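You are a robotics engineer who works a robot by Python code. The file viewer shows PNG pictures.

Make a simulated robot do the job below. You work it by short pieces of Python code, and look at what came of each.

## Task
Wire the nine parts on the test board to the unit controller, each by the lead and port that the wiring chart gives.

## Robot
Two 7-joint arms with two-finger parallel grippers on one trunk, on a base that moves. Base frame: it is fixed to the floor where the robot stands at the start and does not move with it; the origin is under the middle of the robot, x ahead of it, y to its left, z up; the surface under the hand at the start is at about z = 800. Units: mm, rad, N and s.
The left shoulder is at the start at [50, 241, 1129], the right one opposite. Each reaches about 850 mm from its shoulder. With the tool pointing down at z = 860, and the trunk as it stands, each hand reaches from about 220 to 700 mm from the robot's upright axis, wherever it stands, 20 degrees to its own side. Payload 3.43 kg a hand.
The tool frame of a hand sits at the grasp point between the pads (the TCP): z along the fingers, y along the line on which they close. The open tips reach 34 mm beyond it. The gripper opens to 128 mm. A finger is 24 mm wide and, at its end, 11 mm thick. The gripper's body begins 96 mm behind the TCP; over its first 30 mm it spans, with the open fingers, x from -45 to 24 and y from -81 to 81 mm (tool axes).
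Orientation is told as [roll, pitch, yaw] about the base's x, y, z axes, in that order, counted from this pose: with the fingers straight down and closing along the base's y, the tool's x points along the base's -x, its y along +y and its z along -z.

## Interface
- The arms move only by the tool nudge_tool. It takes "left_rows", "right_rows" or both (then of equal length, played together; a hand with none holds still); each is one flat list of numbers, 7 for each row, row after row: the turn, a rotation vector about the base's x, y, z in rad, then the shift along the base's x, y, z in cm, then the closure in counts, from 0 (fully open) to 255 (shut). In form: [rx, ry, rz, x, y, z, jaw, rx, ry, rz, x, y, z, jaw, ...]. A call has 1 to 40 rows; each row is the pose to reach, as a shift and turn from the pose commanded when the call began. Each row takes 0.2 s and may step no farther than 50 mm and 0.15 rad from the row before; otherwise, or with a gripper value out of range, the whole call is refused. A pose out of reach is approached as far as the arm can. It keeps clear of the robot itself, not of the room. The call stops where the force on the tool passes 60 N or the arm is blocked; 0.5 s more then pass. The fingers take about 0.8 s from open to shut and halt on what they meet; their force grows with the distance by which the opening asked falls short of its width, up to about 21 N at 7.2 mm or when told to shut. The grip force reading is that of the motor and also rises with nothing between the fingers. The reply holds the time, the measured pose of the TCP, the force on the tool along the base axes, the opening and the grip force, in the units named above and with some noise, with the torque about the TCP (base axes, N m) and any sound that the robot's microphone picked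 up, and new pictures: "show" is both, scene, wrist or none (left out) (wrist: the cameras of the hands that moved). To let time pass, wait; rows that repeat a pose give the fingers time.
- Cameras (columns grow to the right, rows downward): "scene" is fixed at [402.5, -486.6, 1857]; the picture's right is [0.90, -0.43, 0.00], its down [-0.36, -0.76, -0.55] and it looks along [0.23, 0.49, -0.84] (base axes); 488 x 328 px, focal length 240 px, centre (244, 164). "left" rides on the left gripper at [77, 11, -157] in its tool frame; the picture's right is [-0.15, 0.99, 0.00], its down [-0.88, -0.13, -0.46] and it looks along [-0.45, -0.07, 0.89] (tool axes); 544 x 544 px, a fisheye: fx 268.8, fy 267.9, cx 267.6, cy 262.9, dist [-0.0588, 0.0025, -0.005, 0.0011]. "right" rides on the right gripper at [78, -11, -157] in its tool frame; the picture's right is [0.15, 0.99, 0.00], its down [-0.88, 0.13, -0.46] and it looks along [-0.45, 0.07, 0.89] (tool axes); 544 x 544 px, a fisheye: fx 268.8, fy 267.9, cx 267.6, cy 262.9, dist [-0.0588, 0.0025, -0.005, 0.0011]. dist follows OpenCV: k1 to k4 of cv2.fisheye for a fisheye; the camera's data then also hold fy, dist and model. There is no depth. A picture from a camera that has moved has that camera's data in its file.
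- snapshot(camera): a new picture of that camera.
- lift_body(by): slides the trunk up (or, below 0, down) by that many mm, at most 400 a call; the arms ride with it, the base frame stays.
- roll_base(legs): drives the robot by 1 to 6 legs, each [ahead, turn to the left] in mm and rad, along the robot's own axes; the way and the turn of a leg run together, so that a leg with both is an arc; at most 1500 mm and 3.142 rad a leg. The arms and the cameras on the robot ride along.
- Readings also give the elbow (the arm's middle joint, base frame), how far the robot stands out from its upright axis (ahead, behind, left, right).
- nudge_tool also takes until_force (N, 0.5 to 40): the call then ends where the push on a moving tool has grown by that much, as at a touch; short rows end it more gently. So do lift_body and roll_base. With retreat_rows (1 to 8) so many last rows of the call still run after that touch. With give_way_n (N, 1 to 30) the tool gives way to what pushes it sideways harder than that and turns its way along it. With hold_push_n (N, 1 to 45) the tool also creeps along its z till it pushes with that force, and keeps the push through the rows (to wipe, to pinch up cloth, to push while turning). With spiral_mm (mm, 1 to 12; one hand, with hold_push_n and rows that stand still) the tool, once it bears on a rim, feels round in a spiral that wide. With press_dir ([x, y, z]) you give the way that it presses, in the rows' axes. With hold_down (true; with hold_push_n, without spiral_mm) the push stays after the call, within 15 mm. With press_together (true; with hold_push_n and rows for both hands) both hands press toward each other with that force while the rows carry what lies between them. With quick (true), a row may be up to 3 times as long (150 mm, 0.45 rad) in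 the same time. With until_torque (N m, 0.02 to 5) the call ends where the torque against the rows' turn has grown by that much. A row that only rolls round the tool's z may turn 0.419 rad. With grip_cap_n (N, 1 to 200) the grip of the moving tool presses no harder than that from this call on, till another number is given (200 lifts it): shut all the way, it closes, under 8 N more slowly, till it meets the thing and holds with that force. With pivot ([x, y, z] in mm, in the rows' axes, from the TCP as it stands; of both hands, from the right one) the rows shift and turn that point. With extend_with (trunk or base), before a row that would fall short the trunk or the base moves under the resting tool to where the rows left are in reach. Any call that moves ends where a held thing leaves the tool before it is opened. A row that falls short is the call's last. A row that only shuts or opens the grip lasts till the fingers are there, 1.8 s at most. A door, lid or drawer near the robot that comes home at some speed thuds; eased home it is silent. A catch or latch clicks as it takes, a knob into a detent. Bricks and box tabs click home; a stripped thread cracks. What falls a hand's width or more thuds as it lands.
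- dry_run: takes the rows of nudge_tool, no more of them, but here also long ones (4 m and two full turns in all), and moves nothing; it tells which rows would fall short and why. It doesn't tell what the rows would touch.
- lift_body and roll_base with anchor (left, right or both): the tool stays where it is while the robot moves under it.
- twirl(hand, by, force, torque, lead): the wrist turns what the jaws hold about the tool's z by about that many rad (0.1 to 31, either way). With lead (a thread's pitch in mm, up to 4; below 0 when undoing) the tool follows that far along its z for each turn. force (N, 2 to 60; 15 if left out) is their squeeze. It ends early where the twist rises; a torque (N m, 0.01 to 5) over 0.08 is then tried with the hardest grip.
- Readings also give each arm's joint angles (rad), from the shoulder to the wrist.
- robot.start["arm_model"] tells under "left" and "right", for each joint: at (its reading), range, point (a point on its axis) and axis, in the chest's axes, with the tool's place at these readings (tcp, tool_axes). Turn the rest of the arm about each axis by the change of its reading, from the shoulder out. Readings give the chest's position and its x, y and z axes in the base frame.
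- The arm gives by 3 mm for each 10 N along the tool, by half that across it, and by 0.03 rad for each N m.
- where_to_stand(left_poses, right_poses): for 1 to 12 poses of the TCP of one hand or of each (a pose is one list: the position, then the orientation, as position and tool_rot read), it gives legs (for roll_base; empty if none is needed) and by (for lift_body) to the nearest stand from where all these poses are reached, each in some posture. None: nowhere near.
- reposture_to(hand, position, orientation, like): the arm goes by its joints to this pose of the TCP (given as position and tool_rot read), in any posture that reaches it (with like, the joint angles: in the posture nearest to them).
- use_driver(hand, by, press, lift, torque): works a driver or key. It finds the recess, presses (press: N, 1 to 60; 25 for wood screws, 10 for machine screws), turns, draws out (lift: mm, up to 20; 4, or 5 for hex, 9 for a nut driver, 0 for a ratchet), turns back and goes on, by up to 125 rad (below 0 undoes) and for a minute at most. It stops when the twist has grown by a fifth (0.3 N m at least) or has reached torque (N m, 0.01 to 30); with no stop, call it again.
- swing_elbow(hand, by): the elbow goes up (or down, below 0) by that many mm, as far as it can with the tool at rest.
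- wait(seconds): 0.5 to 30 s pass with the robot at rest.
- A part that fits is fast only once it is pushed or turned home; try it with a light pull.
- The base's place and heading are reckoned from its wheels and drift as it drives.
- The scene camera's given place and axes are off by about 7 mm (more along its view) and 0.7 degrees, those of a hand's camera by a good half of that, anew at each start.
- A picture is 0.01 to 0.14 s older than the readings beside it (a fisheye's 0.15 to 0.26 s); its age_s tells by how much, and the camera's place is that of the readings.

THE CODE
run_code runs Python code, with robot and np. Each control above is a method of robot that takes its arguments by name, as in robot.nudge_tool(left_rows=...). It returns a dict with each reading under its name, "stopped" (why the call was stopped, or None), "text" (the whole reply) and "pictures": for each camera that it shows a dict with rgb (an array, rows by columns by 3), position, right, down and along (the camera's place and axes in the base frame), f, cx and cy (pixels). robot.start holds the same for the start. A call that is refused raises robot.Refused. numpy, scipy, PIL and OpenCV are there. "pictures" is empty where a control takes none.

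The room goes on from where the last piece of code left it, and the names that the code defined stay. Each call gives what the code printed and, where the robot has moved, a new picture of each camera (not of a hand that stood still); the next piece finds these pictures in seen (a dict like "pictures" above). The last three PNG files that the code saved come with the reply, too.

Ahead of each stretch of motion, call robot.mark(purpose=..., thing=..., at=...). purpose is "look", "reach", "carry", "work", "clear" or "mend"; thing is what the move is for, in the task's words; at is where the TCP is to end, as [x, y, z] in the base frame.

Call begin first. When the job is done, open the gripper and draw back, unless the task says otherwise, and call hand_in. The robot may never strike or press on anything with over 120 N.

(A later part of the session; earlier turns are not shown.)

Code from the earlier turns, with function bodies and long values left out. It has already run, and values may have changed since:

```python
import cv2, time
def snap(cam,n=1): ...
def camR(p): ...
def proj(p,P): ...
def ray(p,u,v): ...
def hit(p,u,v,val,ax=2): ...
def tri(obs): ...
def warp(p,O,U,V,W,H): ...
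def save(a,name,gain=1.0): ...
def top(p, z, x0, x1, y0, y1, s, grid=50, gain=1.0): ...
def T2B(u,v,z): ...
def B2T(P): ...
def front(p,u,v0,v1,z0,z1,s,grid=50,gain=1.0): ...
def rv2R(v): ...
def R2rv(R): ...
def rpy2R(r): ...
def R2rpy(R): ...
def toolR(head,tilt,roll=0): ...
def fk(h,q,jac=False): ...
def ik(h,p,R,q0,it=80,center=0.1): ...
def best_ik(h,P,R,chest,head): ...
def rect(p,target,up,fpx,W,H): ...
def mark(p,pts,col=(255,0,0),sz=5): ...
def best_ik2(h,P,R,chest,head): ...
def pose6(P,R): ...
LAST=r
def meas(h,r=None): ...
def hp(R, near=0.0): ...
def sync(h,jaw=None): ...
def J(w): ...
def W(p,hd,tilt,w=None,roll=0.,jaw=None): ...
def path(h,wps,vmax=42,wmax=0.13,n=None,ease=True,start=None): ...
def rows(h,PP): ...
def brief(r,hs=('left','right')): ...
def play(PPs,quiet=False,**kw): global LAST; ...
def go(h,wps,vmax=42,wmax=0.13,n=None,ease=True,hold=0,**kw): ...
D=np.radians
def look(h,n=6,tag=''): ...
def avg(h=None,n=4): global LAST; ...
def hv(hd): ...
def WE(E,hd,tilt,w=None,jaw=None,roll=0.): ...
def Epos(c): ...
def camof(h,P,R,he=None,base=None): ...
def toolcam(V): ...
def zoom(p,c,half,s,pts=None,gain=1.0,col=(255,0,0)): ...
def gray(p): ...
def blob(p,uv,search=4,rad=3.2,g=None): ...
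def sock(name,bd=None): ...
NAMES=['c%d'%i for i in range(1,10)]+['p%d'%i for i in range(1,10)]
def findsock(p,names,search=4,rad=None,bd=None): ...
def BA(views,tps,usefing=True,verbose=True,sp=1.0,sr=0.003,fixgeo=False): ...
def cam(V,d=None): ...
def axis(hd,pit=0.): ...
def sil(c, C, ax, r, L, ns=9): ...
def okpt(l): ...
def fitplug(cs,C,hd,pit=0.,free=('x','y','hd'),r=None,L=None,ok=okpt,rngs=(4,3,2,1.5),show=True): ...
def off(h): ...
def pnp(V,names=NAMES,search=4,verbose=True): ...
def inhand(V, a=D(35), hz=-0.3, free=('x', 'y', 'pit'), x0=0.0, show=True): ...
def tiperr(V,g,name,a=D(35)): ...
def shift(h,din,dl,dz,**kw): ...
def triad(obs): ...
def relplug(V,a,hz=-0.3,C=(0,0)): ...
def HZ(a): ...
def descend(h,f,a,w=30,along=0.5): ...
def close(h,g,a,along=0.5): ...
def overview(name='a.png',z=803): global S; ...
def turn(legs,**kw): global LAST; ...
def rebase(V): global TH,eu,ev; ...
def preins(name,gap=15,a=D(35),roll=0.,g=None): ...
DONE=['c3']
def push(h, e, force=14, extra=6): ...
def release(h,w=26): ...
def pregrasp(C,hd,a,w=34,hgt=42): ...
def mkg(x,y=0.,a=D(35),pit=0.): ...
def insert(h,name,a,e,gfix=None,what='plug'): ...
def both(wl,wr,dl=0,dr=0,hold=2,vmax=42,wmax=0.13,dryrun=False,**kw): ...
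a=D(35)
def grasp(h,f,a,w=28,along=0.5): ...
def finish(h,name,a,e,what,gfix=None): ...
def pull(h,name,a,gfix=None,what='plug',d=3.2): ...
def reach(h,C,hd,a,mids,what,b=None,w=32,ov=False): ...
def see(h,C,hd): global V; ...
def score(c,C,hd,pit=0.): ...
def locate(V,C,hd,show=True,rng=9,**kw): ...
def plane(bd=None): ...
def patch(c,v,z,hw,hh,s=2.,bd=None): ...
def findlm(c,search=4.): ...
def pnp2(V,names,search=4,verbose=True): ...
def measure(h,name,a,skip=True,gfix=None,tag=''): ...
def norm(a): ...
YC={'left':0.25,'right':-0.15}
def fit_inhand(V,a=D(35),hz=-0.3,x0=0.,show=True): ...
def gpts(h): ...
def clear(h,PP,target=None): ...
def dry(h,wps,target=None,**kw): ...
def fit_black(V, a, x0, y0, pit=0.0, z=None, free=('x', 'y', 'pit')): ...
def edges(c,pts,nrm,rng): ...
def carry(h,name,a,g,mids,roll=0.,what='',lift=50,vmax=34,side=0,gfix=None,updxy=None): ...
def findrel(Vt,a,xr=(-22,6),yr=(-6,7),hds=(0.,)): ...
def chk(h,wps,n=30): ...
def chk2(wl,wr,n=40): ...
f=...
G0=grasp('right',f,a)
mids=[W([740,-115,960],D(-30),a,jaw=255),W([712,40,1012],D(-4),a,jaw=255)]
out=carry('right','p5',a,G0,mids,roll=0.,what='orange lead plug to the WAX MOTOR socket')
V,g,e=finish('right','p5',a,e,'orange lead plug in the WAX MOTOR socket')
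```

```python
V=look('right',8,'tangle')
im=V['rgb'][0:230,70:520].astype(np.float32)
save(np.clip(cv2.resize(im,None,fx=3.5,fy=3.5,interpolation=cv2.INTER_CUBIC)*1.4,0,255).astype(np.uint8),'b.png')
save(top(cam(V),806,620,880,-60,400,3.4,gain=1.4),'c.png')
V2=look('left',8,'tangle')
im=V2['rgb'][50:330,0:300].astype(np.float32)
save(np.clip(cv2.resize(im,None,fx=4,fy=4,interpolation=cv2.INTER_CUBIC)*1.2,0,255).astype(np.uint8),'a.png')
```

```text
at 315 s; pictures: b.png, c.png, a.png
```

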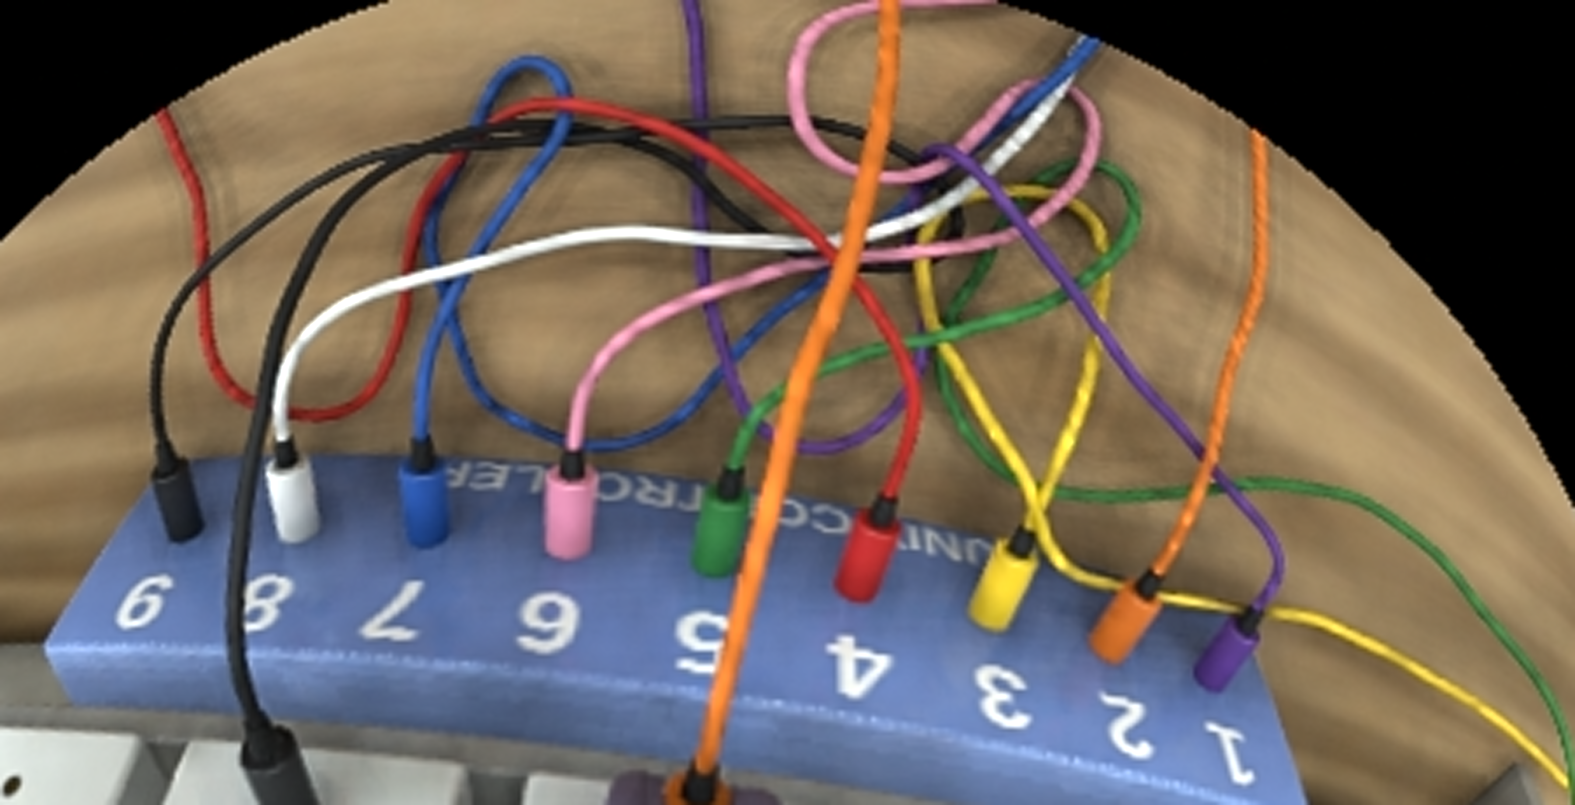

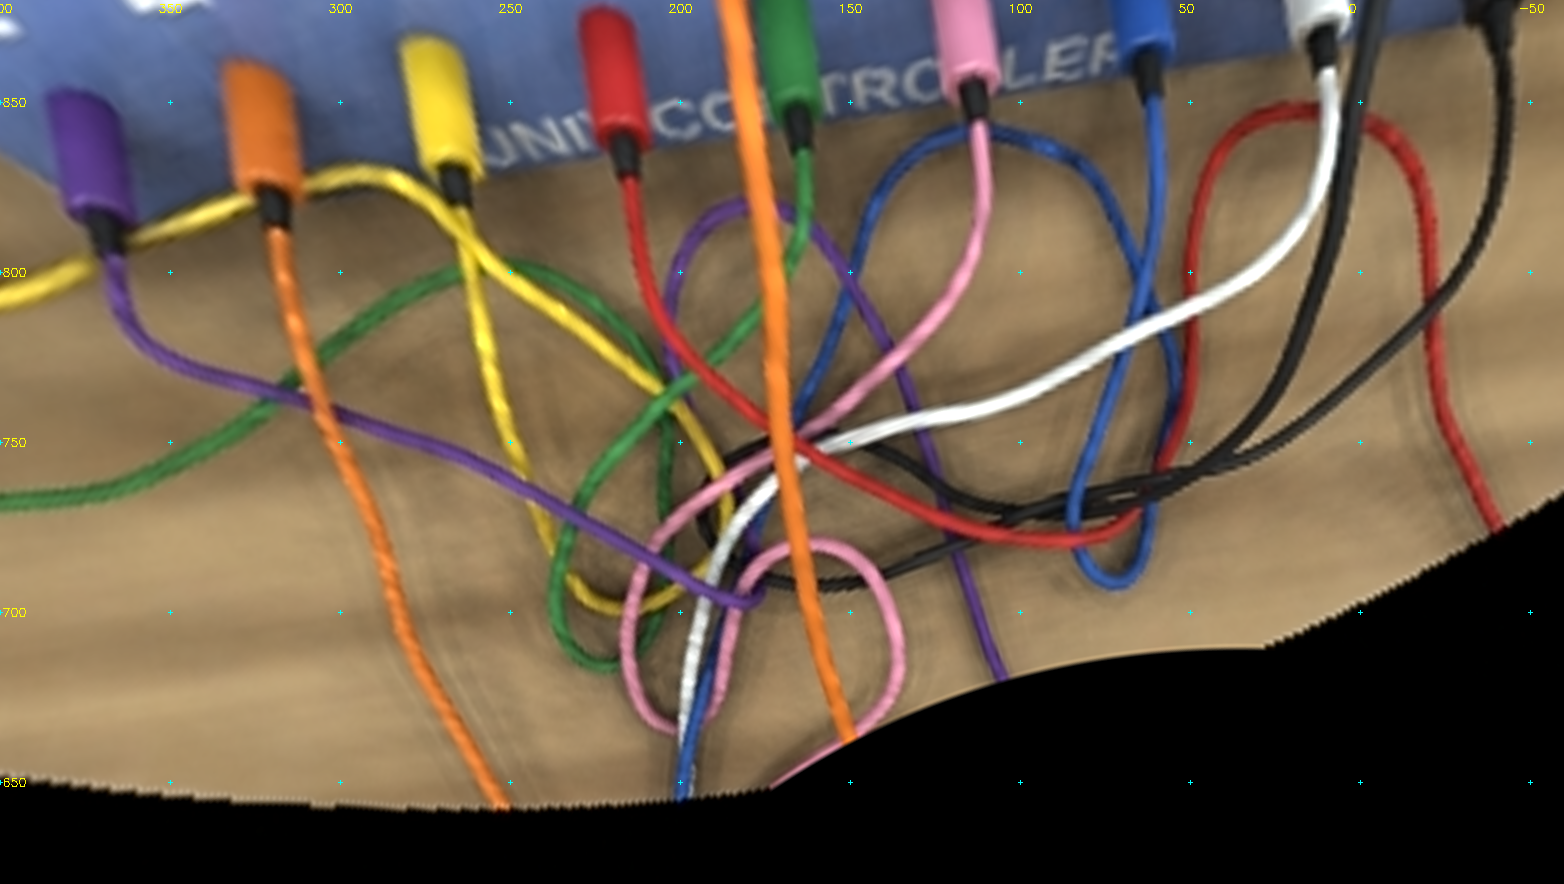

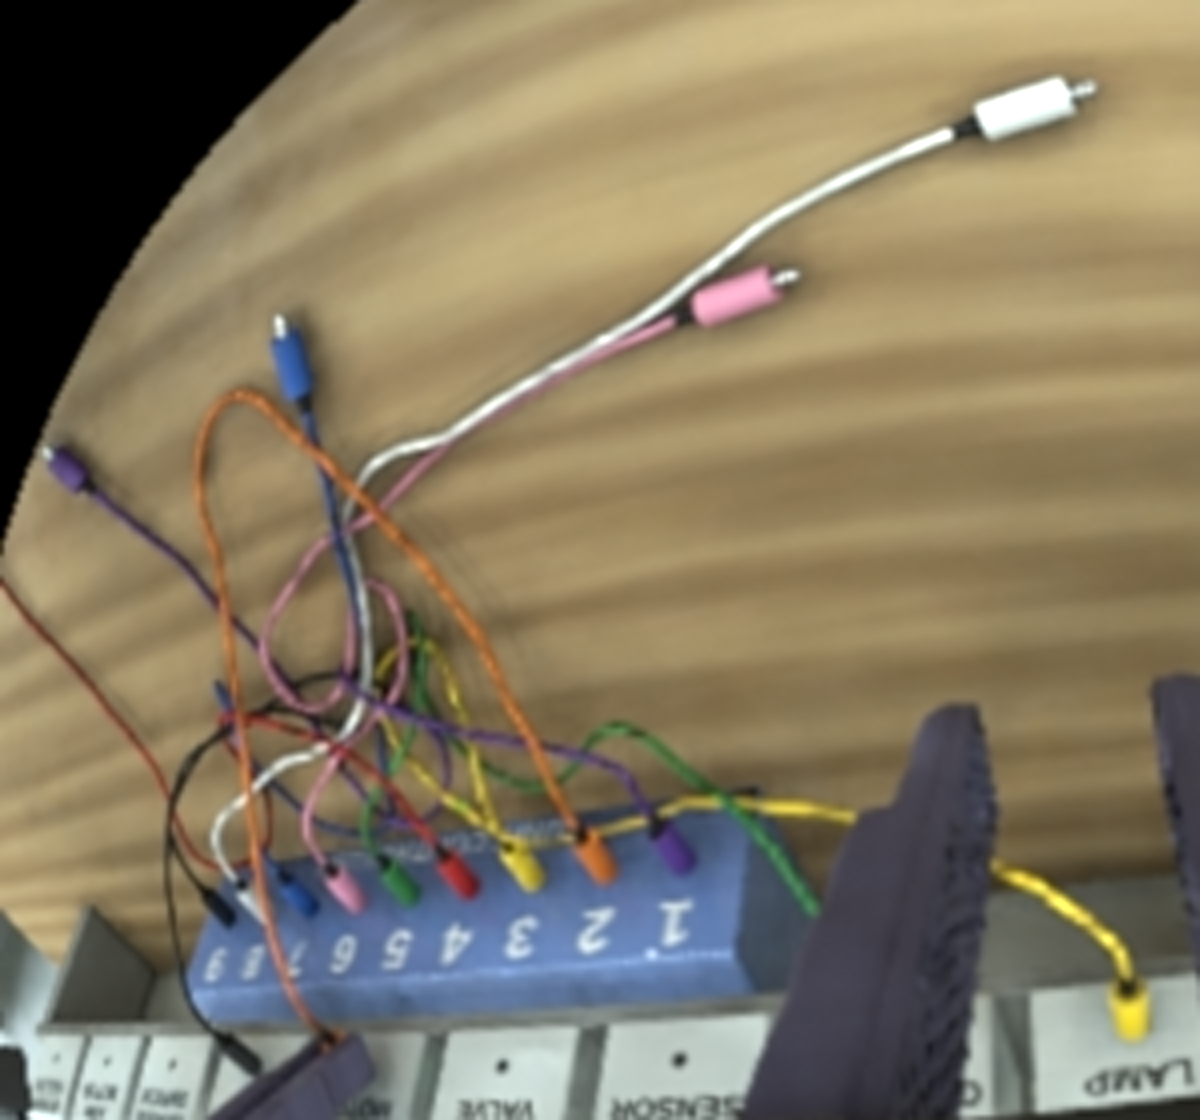

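```python
b=release('right')
f=reach('right',[560,-103],D(190),a,[W([715,85,1025],D(45),D(30),32),W([620,-55,975],D(125),D(28),32)],'red lead plug',b,w=32)
```

```text
opened 25.9 [-0.4, -0.2, 0.2]
29 rows: every row is in reach | clearance {'body-board': (88.4, 74), 'body-table': (99.7, 79), 'fing-board': (9.2, 0)}
t=322.1 stopped=None
 right p=[593.1 -99.  879. ] T=[ 572.1 -185.2  879. ] err=[ 0.1 -1.8  2.1] hd=190.2 tilt=35.5 roll=0.1 F=[0.4, 1.0, 0.1] M=[0.02, 0.01, -0.03] w=31.5 g=0.0
   q=[1.571, 0.667, -1.705, 1.536, 2.033, -1.859, -2.285] elbow=[547.9, -313.1, 1107.3]
 chest=[192.7, 62.9, 1112.2] left_mean force: [-0.11, -0.08, -0.48] | right_mean force: [-0.07, 0.14, -0.46] | right joints allow a turn about the tool's z of: [5.585, -0.698] | stops so far: 1
{'x': 557.1, 'y': -102.46, 'z': 807.0, 'hd': 191.87, 'pit': 0.0, 'r': 7.0, 'L': 26.6, 'rms': 0.34}
at 322 s; pictures: scene, right, b.png, c.png, a.png
```

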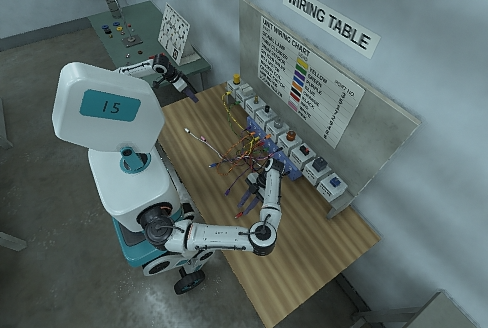

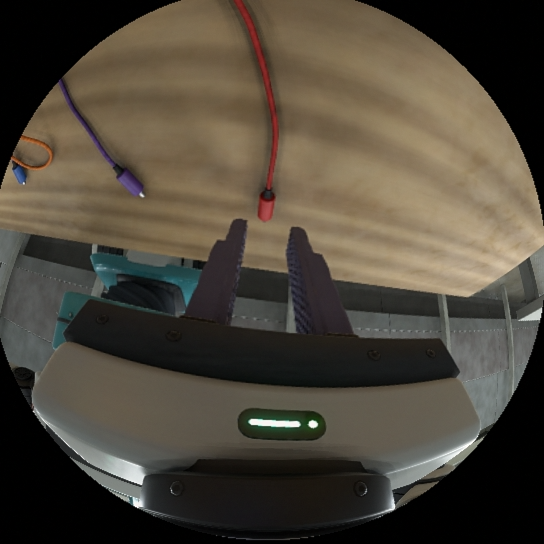

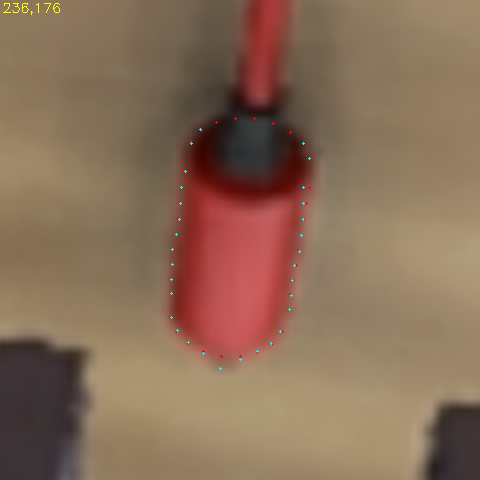

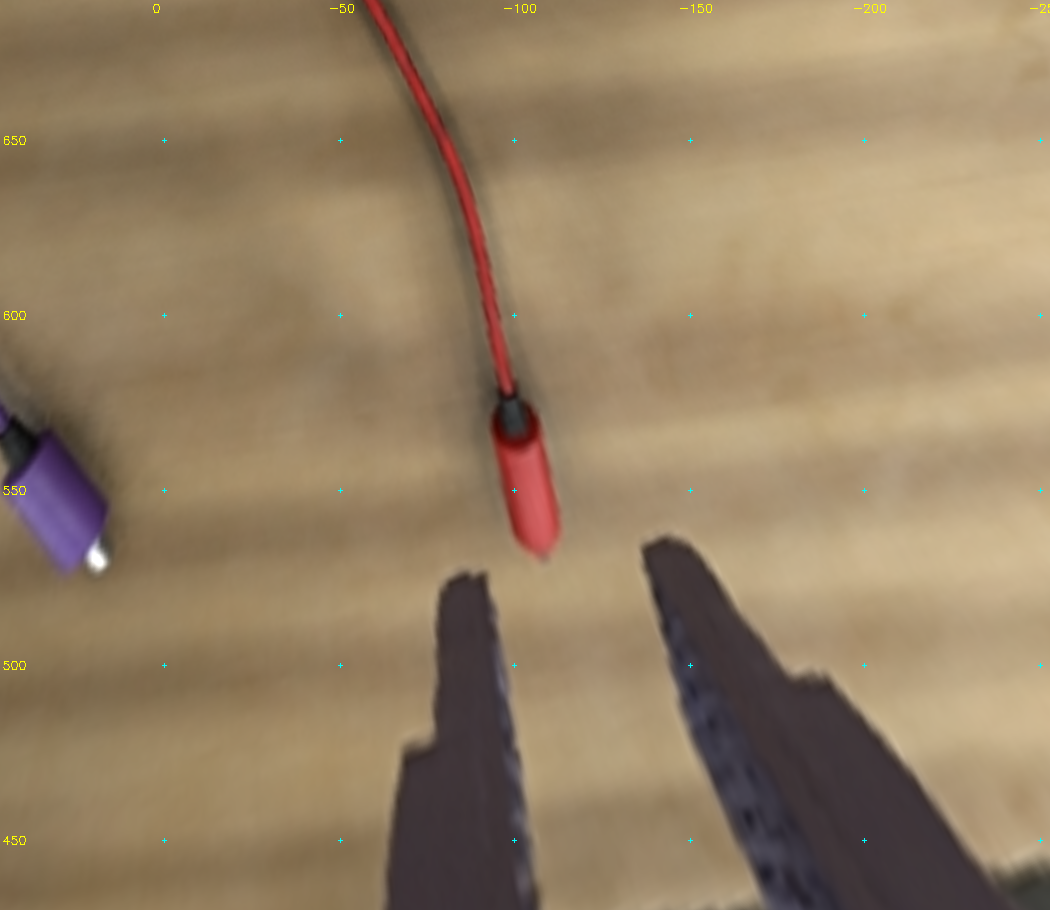

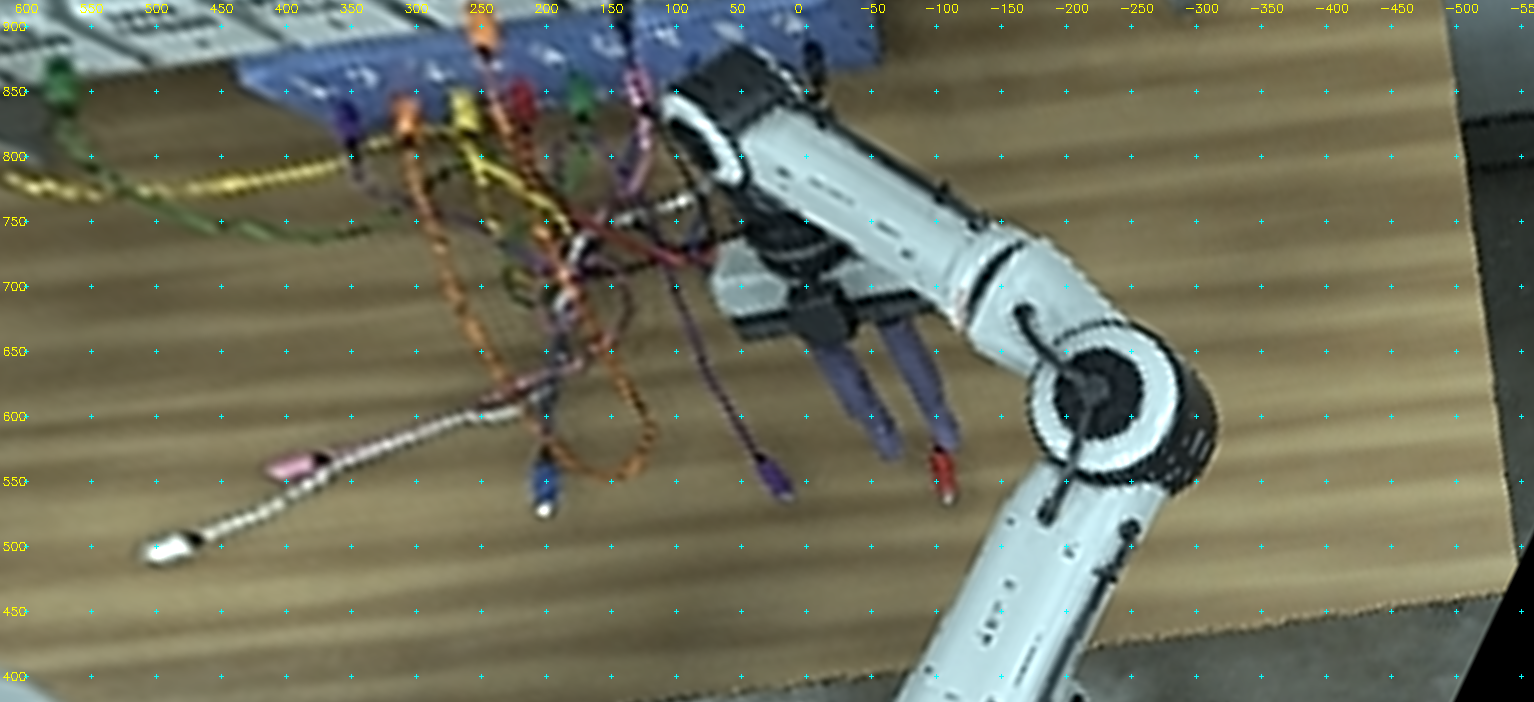

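```python
_measure0=measure
def measure(h,name,a,skip=True,gfix=None,tag=''):
    global GP_
    V=look(h,4,name+tag)
    pnp2(V,[n for n in NAMES if n not in DONE and not(skip and n==name)],verbose=False)
    if gfix is None:
        x0=GP_.get(name,0.)
        g=fit_inhand(V,a,HZ(a),x0=x0)
        if name in GP_ and abs(g['x']-x0)>2.5:
            print('fit jumped; keep x',x0); im=g['im']; g=mkg(x0,0,a); g['im']=im; g['tip'][1]=YC[h]
        GP_.setdefault(name,g['x'])
    else: g=gfix
    print(' marks',' '.join(V['all']),'rms %.2f'%V['rms'],'dv',np.round(V['dv'],3)); e=tiperr(V,g,name,a); return V,g,e
GP_={}
G0=grasp('right',f,a)
```

```text
t=326.0 stopped=stopped in row 9 (right hand): the force on the tool changed by as much as was asked; the commanded pose now lies on the row's line, as far along as the tool got
 right p=[574.9 -99.4 833.8] T=[ 554.  -183.   833.8] err=[-0.8 -0.8  1.9] hd=191.8 tilt=35.4 roll=0.0 F=[0.3, 0.0, 0.3] M=[0.0, 0.02, 0.01] w=28.6 g=0.2
   q=[1.487, 0.681, -1.723, 1.595, 1.96, -1.784, -2.292] elbow=[546.7, -317.4, 1088.3]
 chest=[192.8, 63.0, 1112.2] right joints allow a turn about the tool's z of: [5.585, -0.698] | stops so far: 1 | stopped in row 9 (right hand): the force on the tool changed by as much as was asked; the commanded pose now lies on the row's line, as far along as the tool got
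{'x': -4.06, 'y': -1.64, 'z': -0.28, 'hd': 0.52, 'pit': 0.0, 'r': 7.0, 'L': 26.6, 'rms': 0.29}
E [ 555.8 -103.4  805.9] aim [ 556.6 -102.6  807.6]
t=327.2 stopped=None
 right p=[579.2 -96.8 834.8] T=[ 558.6 -181.   834.8] err=[1.2 0.3 1. ] hd=191.8 tilt=35.4 roll=0.0 F=[0.5, 0.7, 0.4] M=[-0.01, 0.02, -0.01] w=12.5 g=20.9
   q=[1.485, 0.668, -1.721, 1.573, 1.958, -1.789, -2.3] elbow=[548.6, -312.4, 1089.2]
 chest=[192.8, 63.0, 1112.3] left_mean force: [-0.16, -0.14, -0.16] | right_mean force: [0.28, -0.04, -0.3] | right joints allow a turn about the tool's z of: [5.585, -0.698] | stops so far: 1
in hand {'x': 0.36, 'y': -0.03, 'z': -0.28, 'hd': 0.0, 'pit': -0.54, 'rms': 0.45} tip [22.36 -0.03 -0.49]
at 327 s; pictures: scene, right, b.png
```

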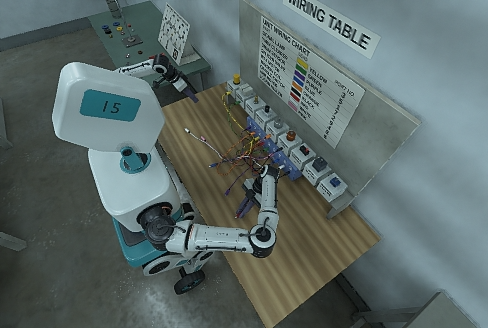

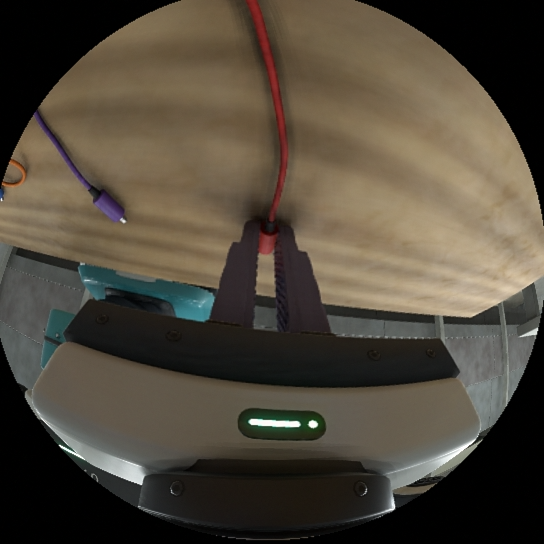

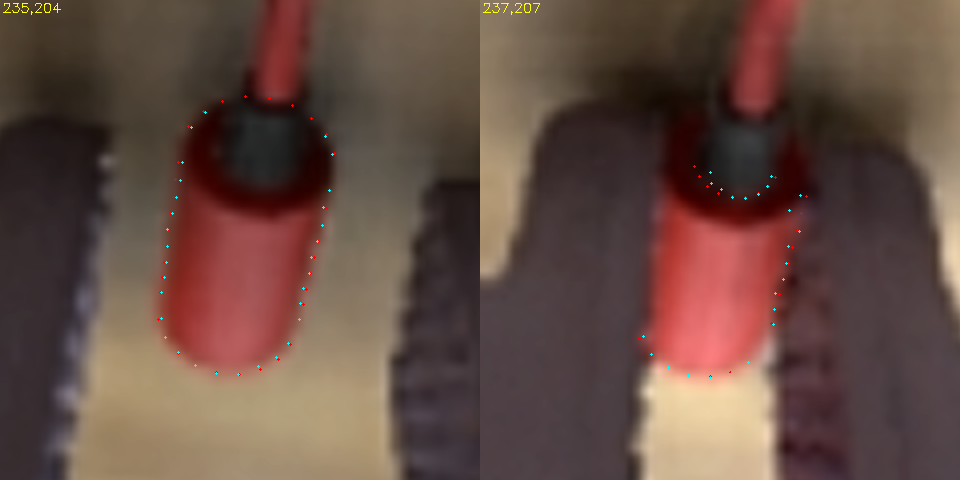

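```python
mids=[W([605,-95,945],D(140),D(30),jaw=255),W([675,-65,1000],D(62),D(30),jaw=255)]
out=carry('right','p7',a,G0,mids,roll=0.,what='red lead plug to the CRADLE SWITCH socket')
overview()
```

```text
31 rows: every row is in reach | clearance {'body-board': (86.7, 79), 'body-table': (113.4, 0), 'fing-board': (-4.5, 79)}
t=333.9 stopped=None
 right p=[819.9 -33.4 980.2] T=[ 806.  -153.7  980.2] err=[ 0.5 -1.3  0.4] hd=8.8 tilt=35.6 roll=0.3 F=[0.0, 0.1, -0.6] M=[-0.01, 0.01, -0.05] w=12.5 g=21.1
   q=[1.918, 0.668, -1.847, 1.709, 1.286, -1.152, 1.108] elbow=[535.2, -312.8, 1193.3]
 chest=[193.0, 61.6, 1111.4] left_mean force: [-0.02, 0.02, 0.06] | right_mean force: [-0.07, 0.06, -0.47] | right joints allow a turn about the tool's z of: [1.92, -4.189] | stops so far: 1
in hand {'x': -0.26, 'y': 0.04, 'z': -0.28, 'hd': 0.0, 'pit': -1.48, 'rms': 0.41} tip [21.74  0.04 -0.85]
 marks p3 p4 p8 p9 d1 d2 d3 l3 d4 l4 d5 l5 l6 d7 d8 l8 l9 rms 0.20 dv [-0.802  1.382  0.301  0.001  0.004 -0.003]
tip - socket (in, left, up) [-12.74   0.33   0.48] axis yaw/pitch deg [ 0.2 -1. ]
at 334 s; pictures: scene, right, c.png, a.png
```

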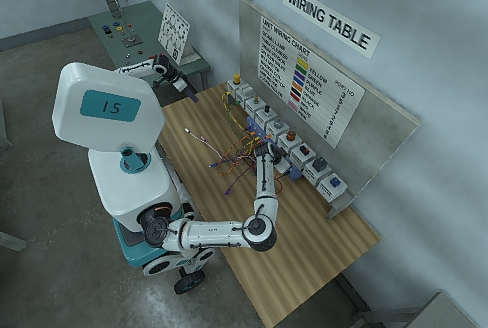

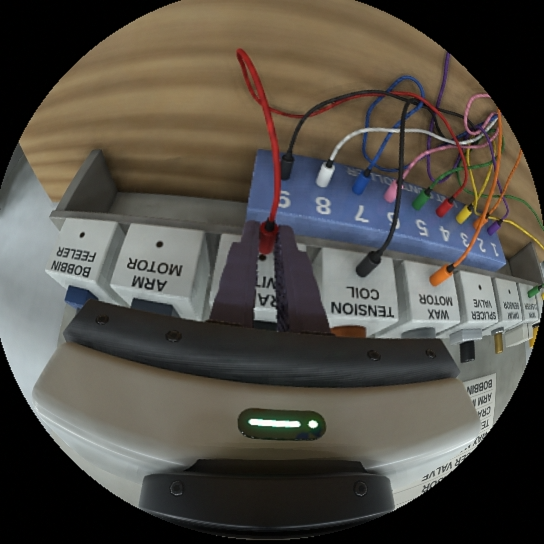

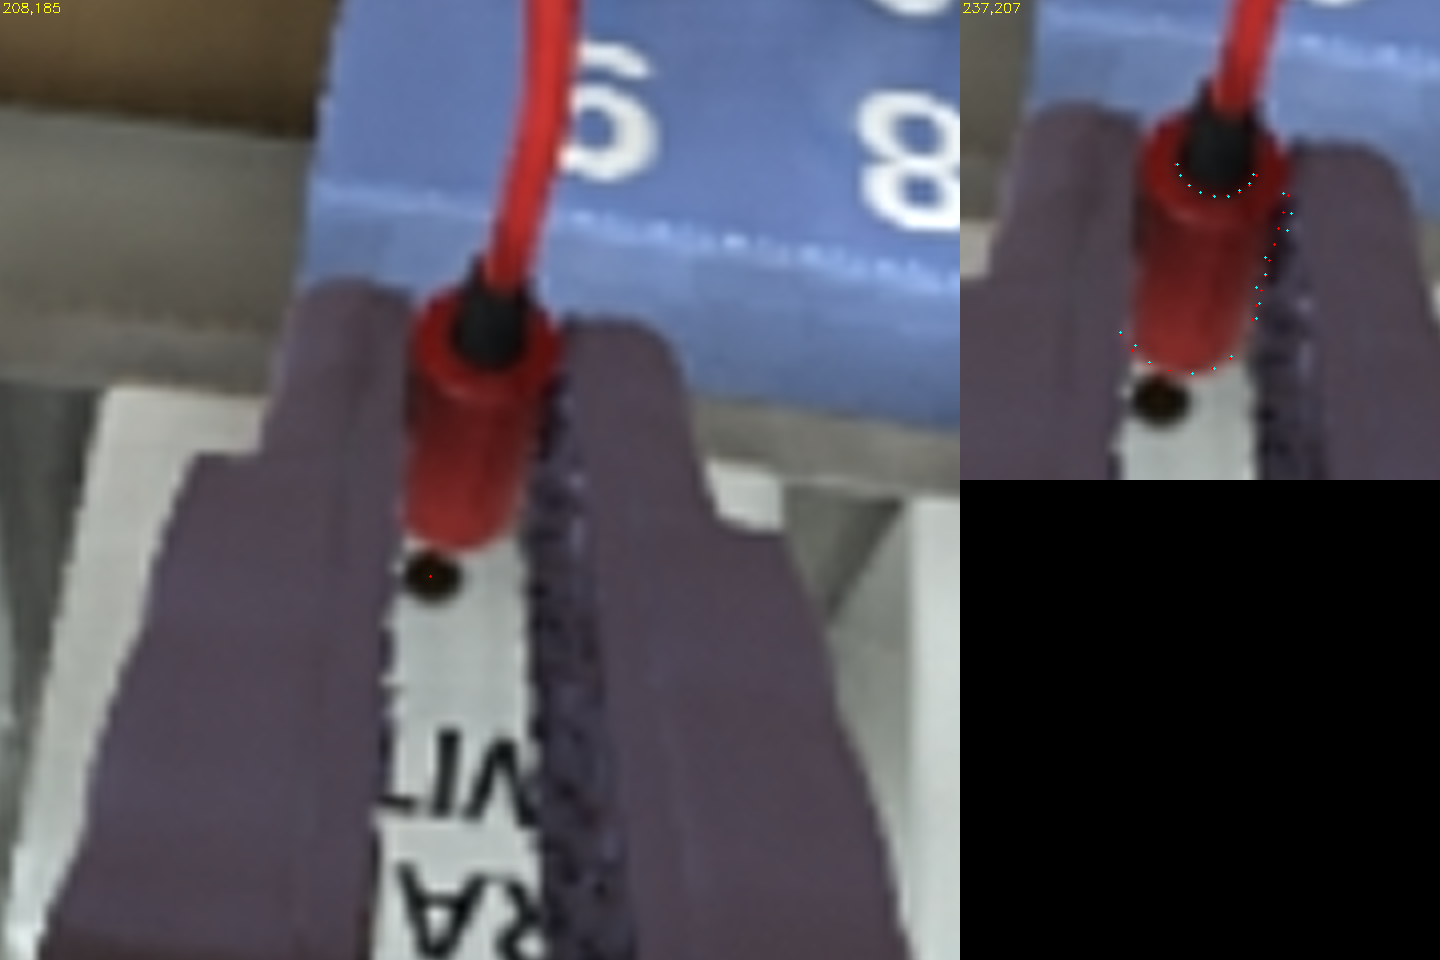

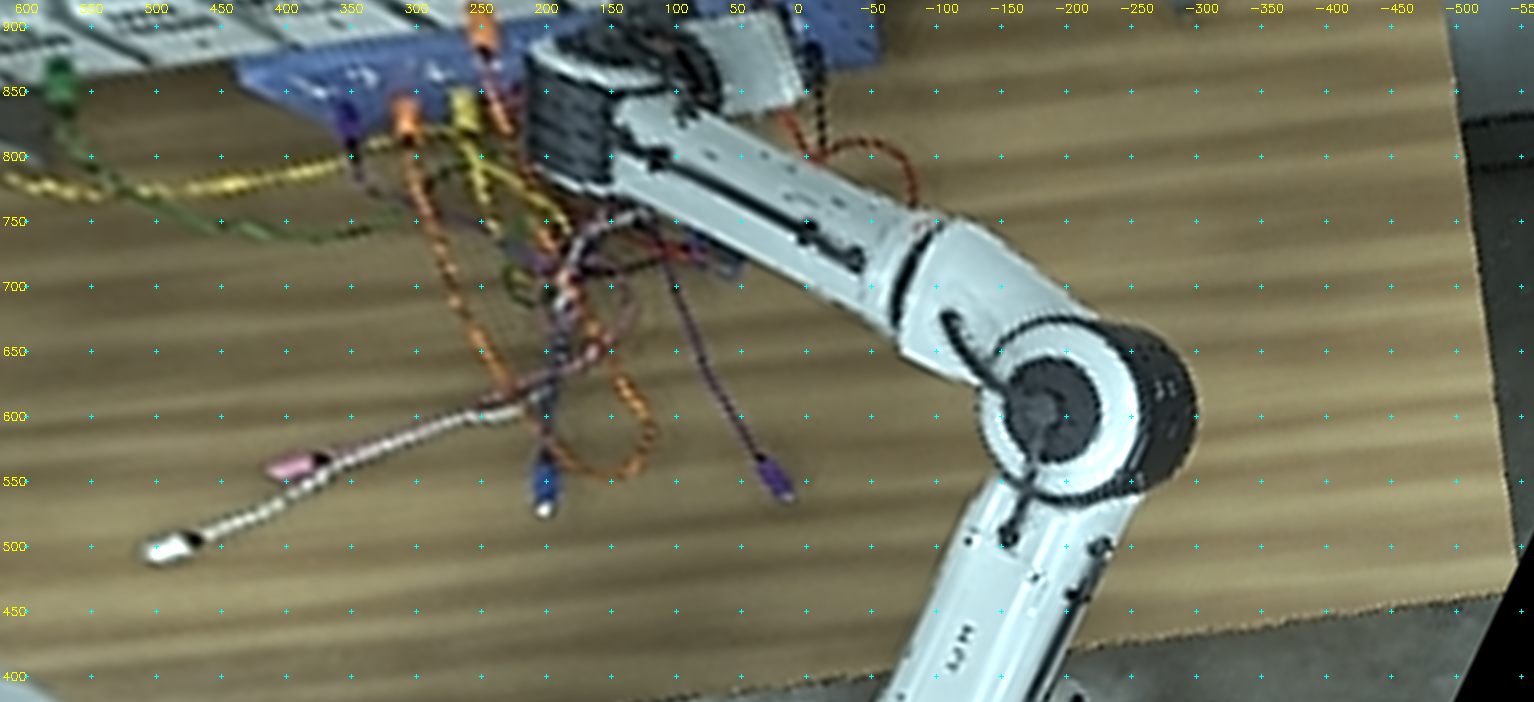

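```python
V,g,e=out; V,g,e=finish('right','p7',a,e,'red lead plug in the CRADLE SWITCH socket')
S=snap('scene',8); save(top(S,807,480,760,-40,320,4,gain=1.3),'a.png')
```

```text
in hand {'x': 0.01, 'y': -0.04, 'z': -0.28, 'hd': 0.0, 'pit': -0.91, 'rms': 0.51} tip [22.   -0.04 -0.63]
 marks p3 p4 p8 p9 d1 d2 d3 d4 l4 d5 l5 l6 d7 d8 l8 l9 rms 0.19 dv [-1.358  0.488  0.017  0.002  0.001 -0.002]
tip - socket (in, left, up) [-2.59  0.43  1.65] axis yaw/pitch deg [ 0.3 -0.4]
t=338.3 stopped=stopped in row 13 (right hand): the force on the tool changed by as much as was asked; the commanded pose now lies on the row's line, as far along as the tool got
 right p=[841.1 -29.  980.3] T=[ 827.7 -152.5  980.3] err=[-6.8 -0.5  2.3] hd=8.3 tilt=34.6 roll=-0.0 F=[-2.5, -1.9, 0.4] M=[-0.06, 0.06, -0.03] w=12.5 g=20.9
   q=[1.906, 0.609, -1.854, 1.588, 1.326, -1.14, 1.047] elbow=[542.3, -298.5, 1193.9]
 chest=[192.9, 61.5, 1111.3] right joints allow a turn about the tool's z of: [1.92, -4.014] | heard: snap | stops so far: 1 | stopped in row 13 (right hand): the force on the tool changed by as much as was asked; the commanded pose now lies on the row's line, as far along as the tool got
in hand {'x': -0.14, 'y': 0.03, 'z': -0.28, 'hd': 0.0, 'pit': -0.24, 'rms': 0.6} tip [21.86  0.03 -0.38]
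 marks p3 p4 p8 p9 d1 d2 d3 d4 l4 d5 l5 l6 d7 d8 l8 l9 rms 0.20 dv [-1.039  0.515 -0.682  0.001  0.001 -0.003]
tip - socket (in, left, up) [ 8.19  0.19 -0.57] axis yaw/pitch deg [-0.3 -0.7]
pull: force along pin 4.2 N, side 0.4, up -2.2 []
in hand {'x': -0.11, 'y': 0.06, 'z': -0.28, 'hd': 0.0, 'pit': -0.87, 'rms': 0.45} tip [21.89  0.06 -0.62]
 marks p3 p4 p8 p9 d1 d2 d3 d4 l4 d5 l5 l6 d7 d8 l8 l9 rms 0.17 dv [-0.994  0.437 -0.738  0.001  0.001 -0.002]
tip - socket (in, left, up) [ 8.2   0.16 -0.56] axis yaw/pitch deg [ 0.2 -0.5]
DONE ['c3', 'p1', 'c9', 'c7', 'c6', 'c8', 'c5', 'c1', 'p2', 'p6', 'c4', 'c2', 'p5', 'p7']
at 339 s; pictures: scene, right, c.png, a.png
```

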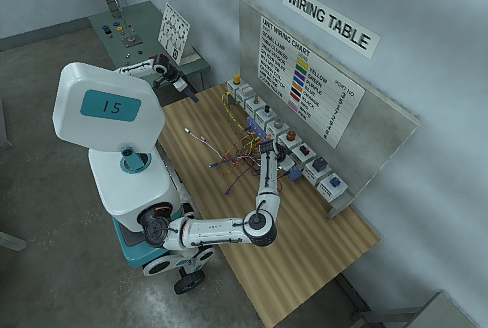

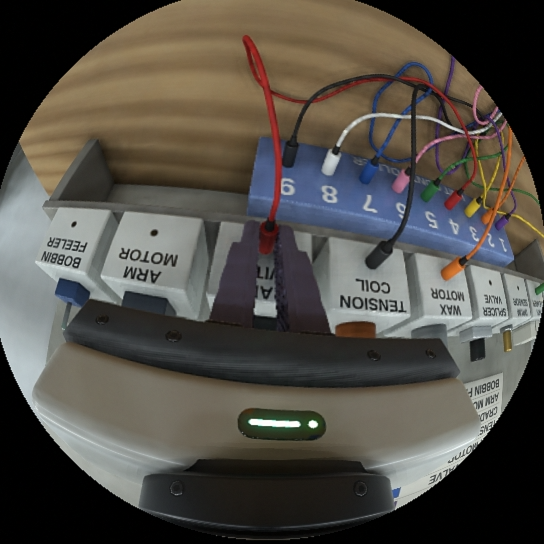

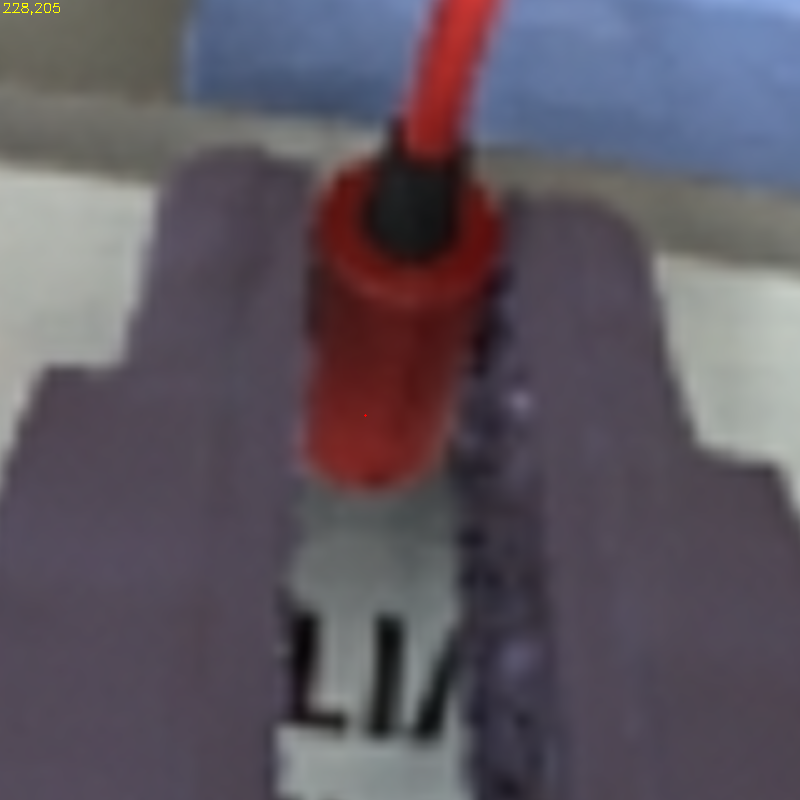

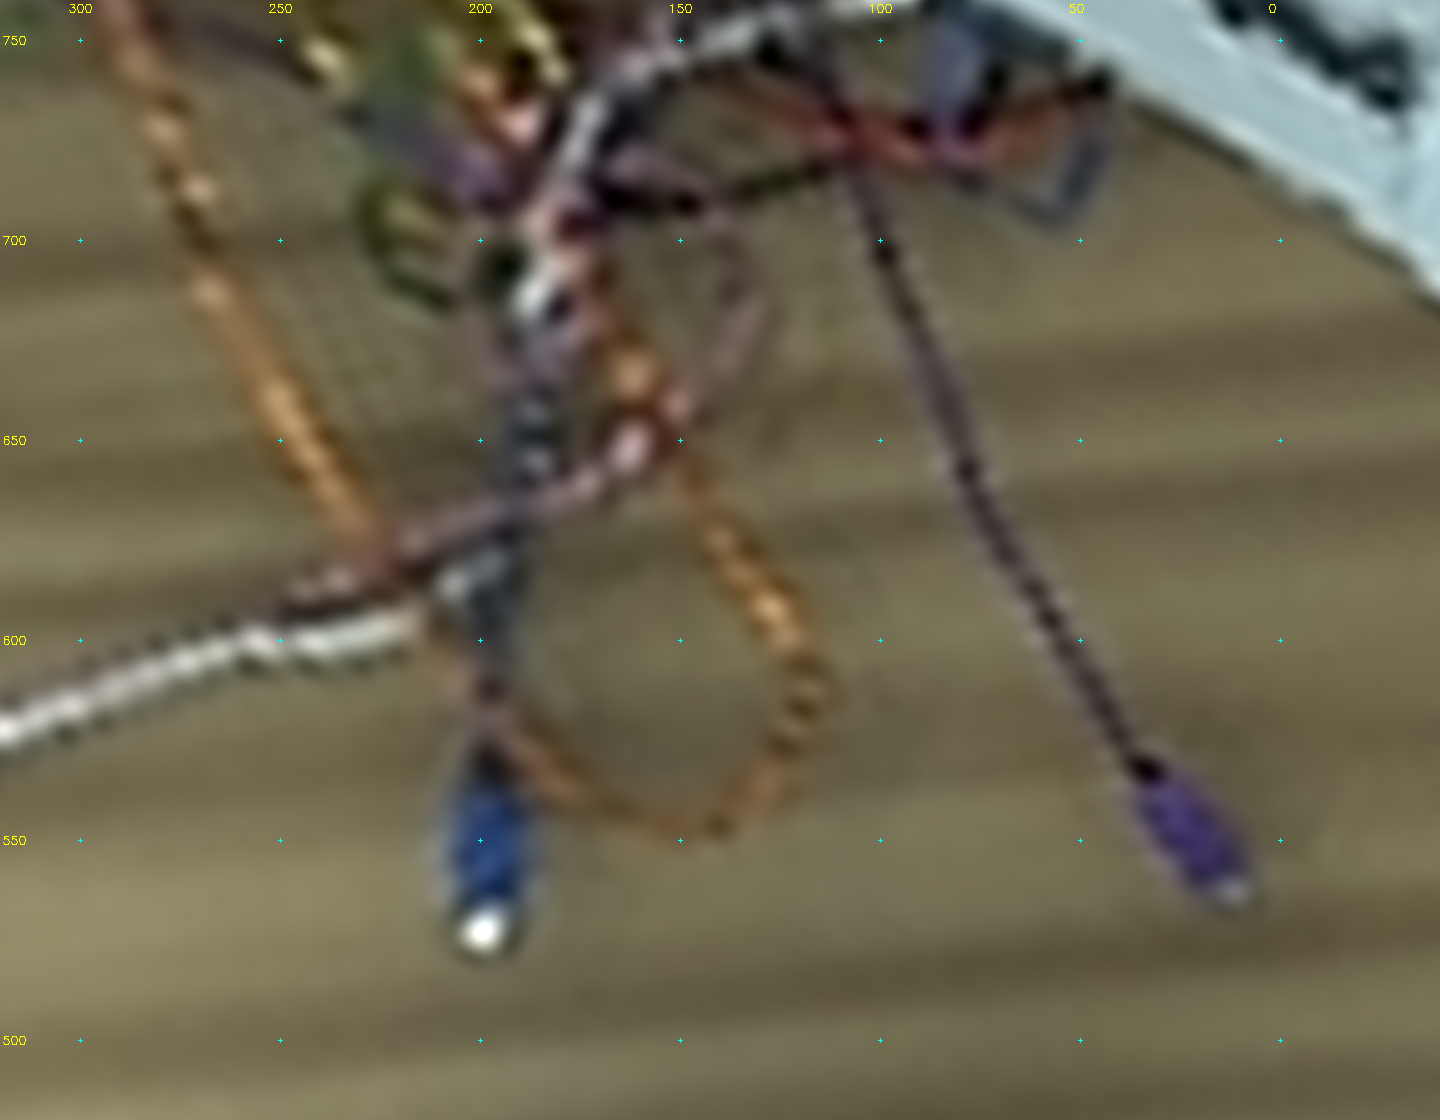

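```python
CB=np.r_[548,206,807.]; hB=D(178); g0=mkg(0,0,a)
m_in=[W([720,20,1030],D(50),D(30),32),W([625,150,990],D(125),D(28),32)]
for roll in (0,D(10)):
    m2=preins('p4',55,a,roll,g0); m2[2]+=20
    wps=m_in+[pregrasp(CB,hB,a,32),WE(CB,hB,a,32),W([570,265,885],D(150),D(32),jaw=255),W([640,310,950],D(80),D(30),jaw=255),m2,preins('p4',12,a,roll,g0),preins('p4',-17,a,roll,g0)]
    PP=path('right',wps,n=40,ease=False); t=robot.dry_run(right_rows=rows('right',PP)); print(t['text'][:400]); print(clear('right',path('right',wps,n=120,ease=False)[5:],'p4'))
print(meas('left')[0], LAST['left_elbow'] if 'left_elbow' in LAST else '')
```

```text
every row is in reach
{'body-board': (55.7, 50), 'body-table': (104.3, 54), 'fing-board': (-4.8, 114)}
every row is in reach
{'body-board': (56.3, 50), 'body-table': (102.4, 53), 'fing-board': (-4.8, 114)}
[ 559.7  498.9 1038.8] [219.7, 618.5, 1137.3]
at 339 s; pictures: scene
```

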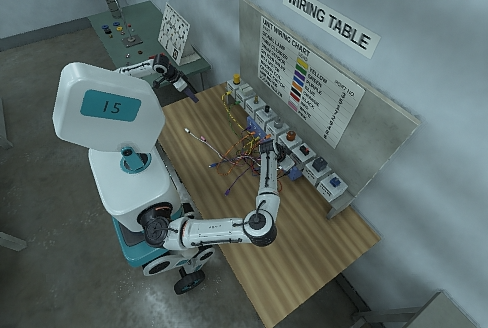

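```python
b=release('right')
f=reach('right',CB,hB,a,m_in,'blue lead plug',b,w=30)
```

```text
opened 26.9 [-0.1, -0.6, -0.3]
28 rows: every row is in reach | clearance {'body-board': (53.1, 74), 'body-table': (99.7, 79), 'fing-board': (9.2, 0)}
t=346.2 stopped=None
 right p=[581.7 204.8 875.3] T=[605.5 116.9 875.3] err=[ 0.2 -0.  -1.6] hd=178.2 tilt=35.4 roll=0.0 F=[0.6, 0.5, -0.6] M=[0.0, -0.02, 0.0] w=30.5 g=0.0
   q=[1.471, -0.183, -1.548, 0.773, 2.035, -1.794, -1.97] elbow=[562.3, -54.4, 1083.0]
 chest=[193.4, 62.7, 1110.0] left_mean force: [-0.09, 0.23, -0.3] | right_mean force: [0.13, 0.25, -0.61] | right joints allow a turn about the tool's z of: [5.236, -1.047] | stops so far: 1
{'x': 544.86, 'y': 208.82, 'z': 807.0, 'hd': 180.72, 'pit': 0.0, 'r': 7.0, 'L': 26.6, 'rms': 0.29}
at 346 s; pictures: scene, right, b.png, c.png, a.png
```

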